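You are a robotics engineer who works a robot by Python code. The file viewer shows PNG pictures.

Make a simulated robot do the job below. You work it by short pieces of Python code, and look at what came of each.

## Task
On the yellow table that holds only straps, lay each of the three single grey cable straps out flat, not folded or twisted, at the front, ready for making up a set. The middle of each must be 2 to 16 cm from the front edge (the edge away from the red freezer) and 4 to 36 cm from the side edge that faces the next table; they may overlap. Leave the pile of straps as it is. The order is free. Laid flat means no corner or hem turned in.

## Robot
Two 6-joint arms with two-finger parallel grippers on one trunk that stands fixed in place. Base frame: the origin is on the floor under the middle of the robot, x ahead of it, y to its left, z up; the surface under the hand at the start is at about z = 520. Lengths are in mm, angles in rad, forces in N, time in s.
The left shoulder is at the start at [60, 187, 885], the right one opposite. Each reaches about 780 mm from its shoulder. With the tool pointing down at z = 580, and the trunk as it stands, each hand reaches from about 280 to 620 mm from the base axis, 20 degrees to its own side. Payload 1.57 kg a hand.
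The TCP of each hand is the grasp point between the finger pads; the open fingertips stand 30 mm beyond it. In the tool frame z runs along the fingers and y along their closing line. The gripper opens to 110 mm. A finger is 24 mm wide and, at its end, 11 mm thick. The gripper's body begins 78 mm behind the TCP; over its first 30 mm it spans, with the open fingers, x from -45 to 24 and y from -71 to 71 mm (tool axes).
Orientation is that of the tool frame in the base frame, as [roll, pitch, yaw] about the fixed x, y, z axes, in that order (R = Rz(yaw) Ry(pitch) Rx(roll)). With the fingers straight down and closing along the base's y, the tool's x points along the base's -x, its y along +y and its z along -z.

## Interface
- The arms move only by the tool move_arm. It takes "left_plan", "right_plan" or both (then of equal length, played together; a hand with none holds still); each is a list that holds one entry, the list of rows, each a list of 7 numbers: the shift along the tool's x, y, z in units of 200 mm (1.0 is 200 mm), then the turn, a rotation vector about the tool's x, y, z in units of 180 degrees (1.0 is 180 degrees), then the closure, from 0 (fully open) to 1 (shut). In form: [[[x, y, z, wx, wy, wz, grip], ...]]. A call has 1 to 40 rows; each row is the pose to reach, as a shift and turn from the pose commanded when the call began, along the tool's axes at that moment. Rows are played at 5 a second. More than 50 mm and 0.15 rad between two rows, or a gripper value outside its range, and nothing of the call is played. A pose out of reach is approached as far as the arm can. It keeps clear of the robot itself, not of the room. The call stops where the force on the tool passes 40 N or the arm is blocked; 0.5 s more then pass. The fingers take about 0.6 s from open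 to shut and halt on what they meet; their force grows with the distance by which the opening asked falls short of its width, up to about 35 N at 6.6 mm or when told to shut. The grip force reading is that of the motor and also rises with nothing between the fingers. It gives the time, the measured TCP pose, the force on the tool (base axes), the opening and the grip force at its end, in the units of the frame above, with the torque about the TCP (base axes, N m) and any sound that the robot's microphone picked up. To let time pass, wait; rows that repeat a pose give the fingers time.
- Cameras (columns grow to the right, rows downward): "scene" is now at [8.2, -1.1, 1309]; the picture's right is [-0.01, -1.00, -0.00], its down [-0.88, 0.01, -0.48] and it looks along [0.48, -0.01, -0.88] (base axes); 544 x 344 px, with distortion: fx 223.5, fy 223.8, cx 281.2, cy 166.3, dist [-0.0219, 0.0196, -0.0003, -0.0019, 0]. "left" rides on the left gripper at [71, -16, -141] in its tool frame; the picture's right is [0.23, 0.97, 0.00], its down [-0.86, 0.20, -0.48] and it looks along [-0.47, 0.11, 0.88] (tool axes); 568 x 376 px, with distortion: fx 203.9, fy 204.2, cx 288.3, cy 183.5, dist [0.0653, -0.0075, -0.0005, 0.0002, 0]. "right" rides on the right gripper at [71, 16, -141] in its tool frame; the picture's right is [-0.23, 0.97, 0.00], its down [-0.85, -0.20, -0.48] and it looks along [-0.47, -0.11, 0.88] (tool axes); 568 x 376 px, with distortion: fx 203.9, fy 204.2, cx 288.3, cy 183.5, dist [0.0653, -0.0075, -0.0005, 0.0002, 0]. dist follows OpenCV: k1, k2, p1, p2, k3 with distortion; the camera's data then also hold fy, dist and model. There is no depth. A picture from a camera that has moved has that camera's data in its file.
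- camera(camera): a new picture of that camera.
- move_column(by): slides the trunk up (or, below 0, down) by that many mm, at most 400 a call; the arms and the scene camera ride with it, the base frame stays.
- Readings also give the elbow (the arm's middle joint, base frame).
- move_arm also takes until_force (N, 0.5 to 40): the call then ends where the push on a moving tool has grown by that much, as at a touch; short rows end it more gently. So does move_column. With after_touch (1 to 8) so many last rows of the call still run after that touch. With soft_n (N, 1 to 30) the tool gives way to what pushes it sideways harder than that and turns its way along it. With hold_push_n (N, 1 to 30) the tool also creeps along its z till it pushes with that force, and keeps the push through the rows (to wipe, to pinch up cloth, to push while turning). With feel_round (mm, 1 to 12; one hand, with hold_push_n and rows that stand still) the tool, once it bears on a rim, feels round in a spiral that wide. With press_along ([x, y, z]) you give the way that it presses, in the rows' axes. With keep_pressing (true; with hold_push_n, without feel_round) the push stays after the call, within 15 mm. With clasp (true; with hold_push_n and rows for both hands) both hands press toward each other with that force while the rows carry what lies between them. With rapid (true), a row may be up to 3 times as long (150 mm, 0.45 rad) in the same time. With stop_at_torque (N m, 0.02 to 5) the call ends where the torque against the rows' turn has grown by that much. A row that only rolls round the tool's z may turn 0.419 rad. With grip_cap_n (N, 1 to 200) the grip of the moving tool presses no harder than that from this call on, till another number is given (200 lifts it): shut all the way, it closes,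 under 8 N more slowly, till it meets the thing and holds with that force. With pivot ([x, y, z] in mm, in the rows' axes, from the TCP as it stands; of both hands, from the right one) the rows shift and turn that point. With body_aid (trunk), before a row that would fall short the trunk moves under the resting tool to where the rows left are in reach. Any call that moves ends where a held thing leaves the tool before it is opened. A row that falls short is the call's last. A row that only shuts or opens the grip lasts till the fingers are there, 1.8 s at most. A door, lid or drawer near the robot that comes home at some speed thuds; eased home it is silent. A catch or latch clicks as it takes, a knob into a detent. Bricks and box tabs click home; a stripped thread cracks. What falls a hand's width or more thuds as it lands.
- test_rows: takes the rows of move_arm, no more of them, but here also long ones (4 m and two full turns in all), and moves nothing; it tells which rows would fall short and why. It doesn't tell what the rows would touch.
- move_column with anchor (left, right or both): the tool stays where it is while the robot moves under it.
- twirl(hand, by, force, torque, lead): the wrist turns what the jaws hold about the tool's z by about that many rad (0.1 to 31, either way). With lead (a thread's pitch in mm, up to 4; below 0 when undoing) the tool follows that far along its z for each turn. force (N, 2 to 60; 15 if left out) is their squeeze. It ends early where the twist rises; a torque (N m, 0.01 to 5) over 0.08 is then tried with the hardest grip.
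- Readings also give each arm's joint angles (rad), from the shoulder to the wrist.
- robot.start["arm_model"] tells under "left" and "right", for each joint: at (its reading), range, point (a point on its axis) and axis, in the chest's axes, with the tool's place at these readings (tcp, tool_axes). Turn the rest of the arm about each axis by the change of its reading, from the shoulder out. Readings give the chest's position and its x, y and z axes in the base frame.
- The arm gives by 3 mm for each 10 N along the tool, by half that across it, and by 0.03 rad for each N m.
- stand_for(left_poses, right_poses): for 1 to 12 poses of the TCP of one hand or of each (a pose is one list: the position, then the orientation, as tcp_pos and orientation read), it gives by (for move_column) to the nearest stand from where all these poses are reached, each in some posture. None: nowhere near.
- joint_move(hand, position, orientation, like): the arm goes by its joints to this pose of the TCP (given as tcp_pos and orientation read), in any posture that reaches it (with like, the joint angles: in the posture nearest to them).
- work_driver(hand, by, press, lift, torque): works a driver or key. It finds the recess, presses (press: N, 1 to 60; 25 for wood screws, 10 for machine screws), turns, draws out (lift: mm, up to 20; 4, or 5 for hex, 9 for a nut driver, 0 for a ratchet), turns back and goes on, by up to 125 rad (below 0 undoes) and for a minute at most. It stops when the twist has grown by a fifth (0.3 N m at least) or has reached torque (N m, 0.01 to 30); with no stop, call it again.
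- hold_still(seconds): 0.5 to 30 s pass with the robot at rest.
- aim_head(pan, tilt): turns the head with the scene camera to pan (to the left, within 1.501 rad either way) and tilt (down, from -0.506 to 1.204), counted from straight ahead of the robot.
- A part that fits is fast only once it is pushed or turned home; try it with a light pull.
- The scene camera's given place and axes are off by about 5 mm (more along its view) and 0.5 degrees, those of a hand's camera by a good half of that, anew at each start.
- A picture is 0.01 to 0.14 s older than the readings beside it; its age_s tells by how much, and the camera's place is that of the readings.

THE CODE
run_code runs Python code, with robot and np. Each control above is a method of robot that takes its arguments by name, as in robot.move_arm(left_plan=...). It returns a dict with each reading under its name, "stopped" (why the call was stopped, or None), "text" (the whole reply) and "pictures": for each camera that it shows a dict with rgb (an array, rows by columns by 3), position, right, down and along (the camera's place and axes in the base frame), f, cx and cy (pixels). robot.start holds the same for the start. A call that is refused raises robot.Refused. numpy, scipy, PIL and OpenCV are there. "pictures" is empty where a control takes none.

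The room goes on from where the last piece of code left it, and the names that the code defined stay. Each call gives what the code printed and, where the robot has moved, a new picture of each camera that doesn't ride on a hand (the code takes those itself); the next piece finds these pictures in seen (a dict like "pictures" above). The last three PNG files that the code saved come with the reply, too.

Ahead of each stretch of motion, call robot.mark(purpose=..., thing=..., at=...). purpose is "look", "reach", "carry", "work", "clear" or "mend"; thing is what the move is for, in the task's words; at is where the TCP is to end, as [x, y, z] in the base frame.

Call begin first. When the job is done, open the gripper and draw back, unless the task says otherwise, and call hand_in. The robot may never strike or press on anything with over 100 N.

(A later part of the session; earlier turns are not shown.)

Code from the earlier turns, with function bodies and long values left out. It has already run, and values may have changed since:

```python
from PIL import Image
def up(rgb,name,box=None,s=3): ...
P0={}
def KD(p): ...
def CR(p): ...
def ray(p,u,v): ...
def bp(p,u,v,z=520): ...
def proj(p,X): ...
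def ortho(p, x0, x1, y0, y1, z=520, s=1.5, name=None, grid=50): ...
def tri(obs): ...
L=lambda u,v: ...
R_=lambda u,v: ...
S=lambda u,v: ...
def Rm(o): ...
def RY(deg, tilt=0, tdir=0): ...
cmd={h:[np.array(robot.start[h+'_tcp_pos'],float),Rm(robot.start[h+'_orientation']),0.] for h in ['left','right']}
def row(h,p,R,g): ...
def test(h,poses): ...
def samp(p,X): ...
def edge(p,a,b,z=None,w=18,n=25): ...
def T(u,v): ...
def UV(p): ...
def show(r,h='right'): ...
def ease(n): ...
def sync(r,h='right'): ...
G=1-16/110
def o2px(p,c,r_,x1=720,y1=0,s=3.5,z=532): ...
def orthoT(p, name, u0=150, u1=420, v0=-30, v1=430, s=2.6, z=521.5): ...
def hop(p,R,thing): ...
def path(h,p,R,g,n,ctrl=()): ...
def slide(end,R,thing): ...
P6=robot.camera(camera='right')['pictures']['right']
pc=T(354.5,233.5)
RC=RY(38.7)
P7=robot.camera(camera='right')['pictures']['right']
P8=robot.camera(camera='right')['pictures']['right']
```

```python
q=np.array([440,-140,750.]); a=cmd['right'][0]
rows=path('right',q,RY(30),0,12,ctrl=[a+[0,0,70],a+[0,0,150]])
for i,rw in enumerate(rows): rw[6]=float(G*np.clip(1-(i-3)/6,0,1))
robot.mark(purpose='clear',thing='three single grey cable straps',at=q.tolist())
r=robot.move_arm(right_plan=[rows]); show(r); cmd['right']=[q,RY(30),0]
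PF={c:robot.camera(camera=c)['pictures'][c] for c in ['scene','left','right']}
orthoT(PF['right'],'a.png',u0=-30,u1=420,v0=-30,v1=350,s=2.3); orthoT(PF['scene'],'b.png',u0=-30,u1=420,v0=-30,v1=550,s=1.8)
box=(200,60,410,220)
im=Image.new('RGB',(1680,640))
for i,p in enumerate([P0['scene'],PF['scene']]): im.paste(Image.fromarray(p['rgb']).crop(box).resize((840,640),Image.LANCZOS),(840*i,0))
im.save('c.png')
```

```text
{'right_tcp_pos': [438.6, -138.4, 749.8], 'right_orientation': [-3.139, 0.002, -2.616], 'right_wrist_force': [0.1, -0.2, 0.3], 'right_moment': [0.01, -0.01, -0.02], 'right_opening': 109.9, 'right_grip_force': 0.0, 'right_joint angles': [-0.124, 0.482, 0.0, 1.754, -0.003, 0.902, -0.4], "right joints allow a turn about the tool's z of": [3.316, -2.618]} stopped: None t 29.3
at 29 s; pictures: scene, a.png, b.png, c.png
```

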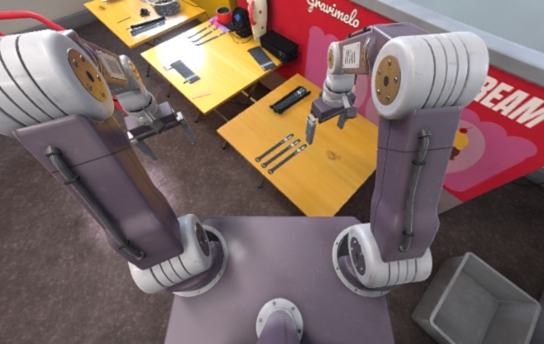

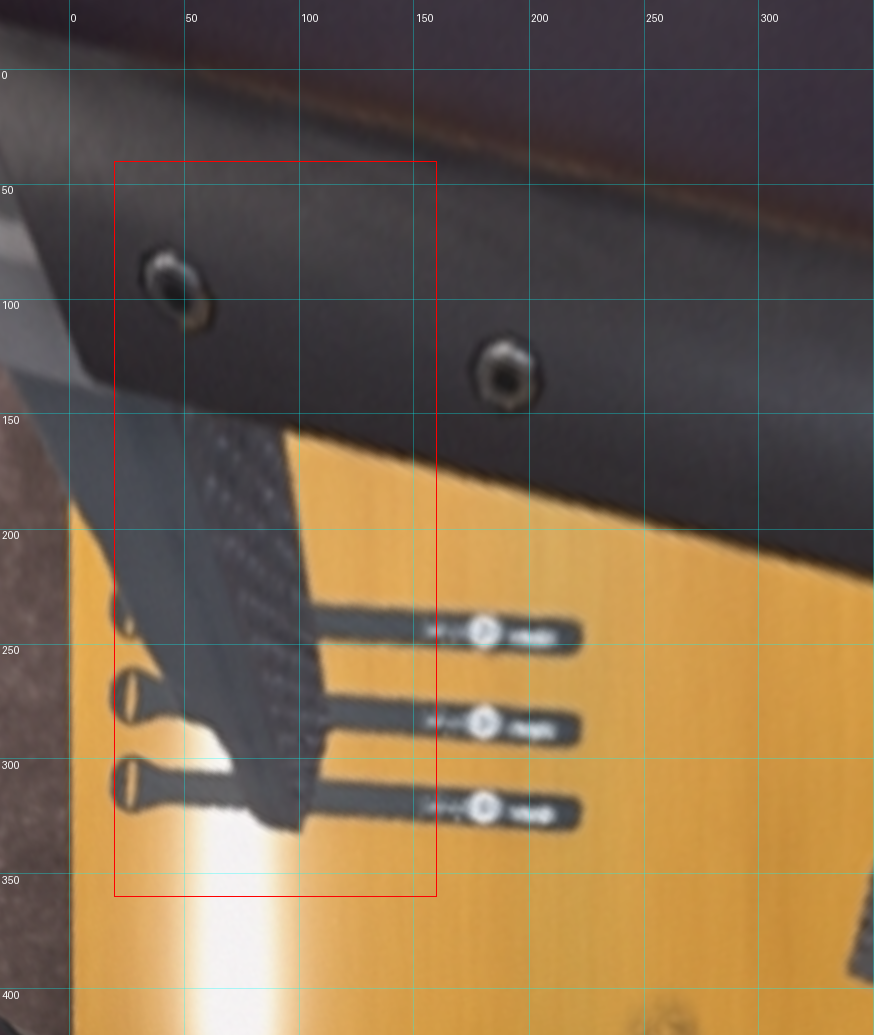

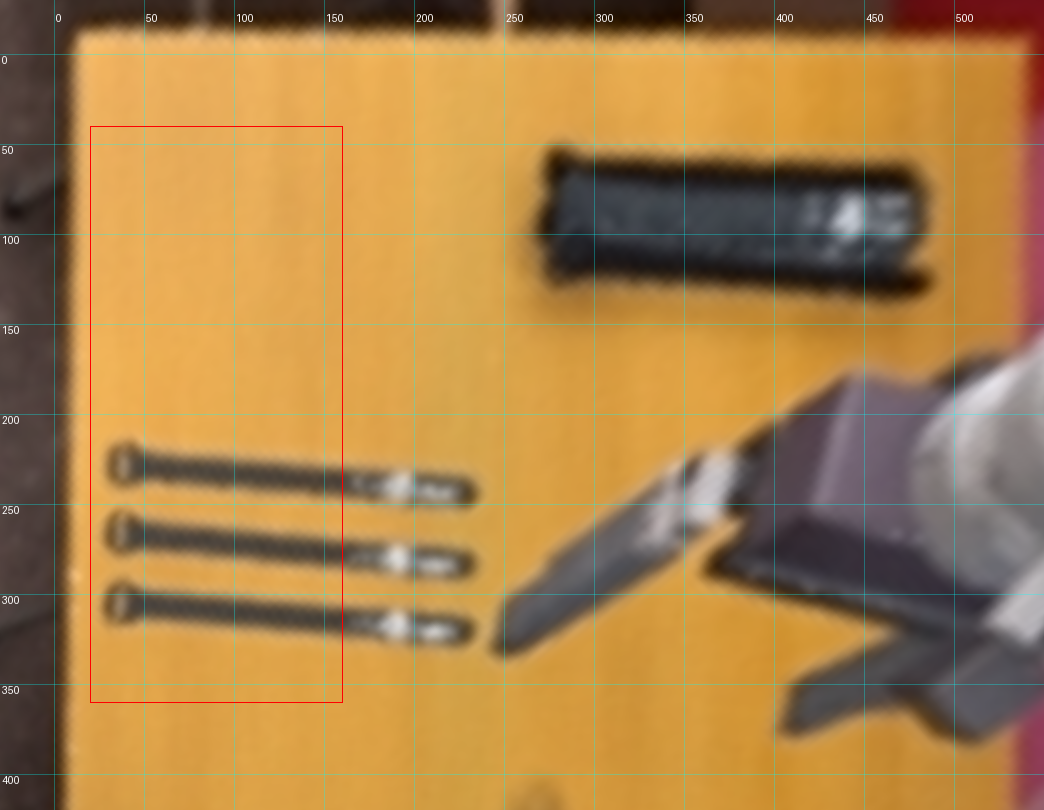

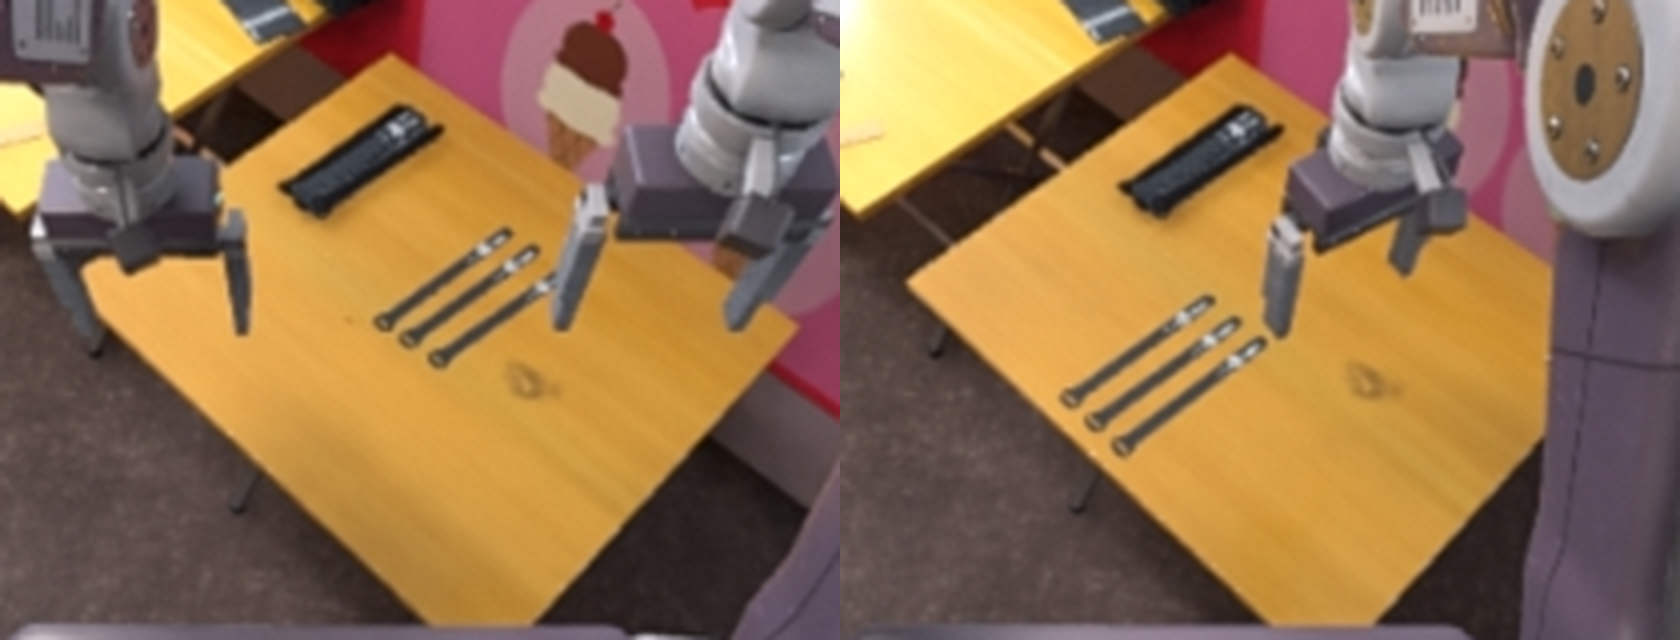

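Request:
hand_in()

```text
Handed in.
```

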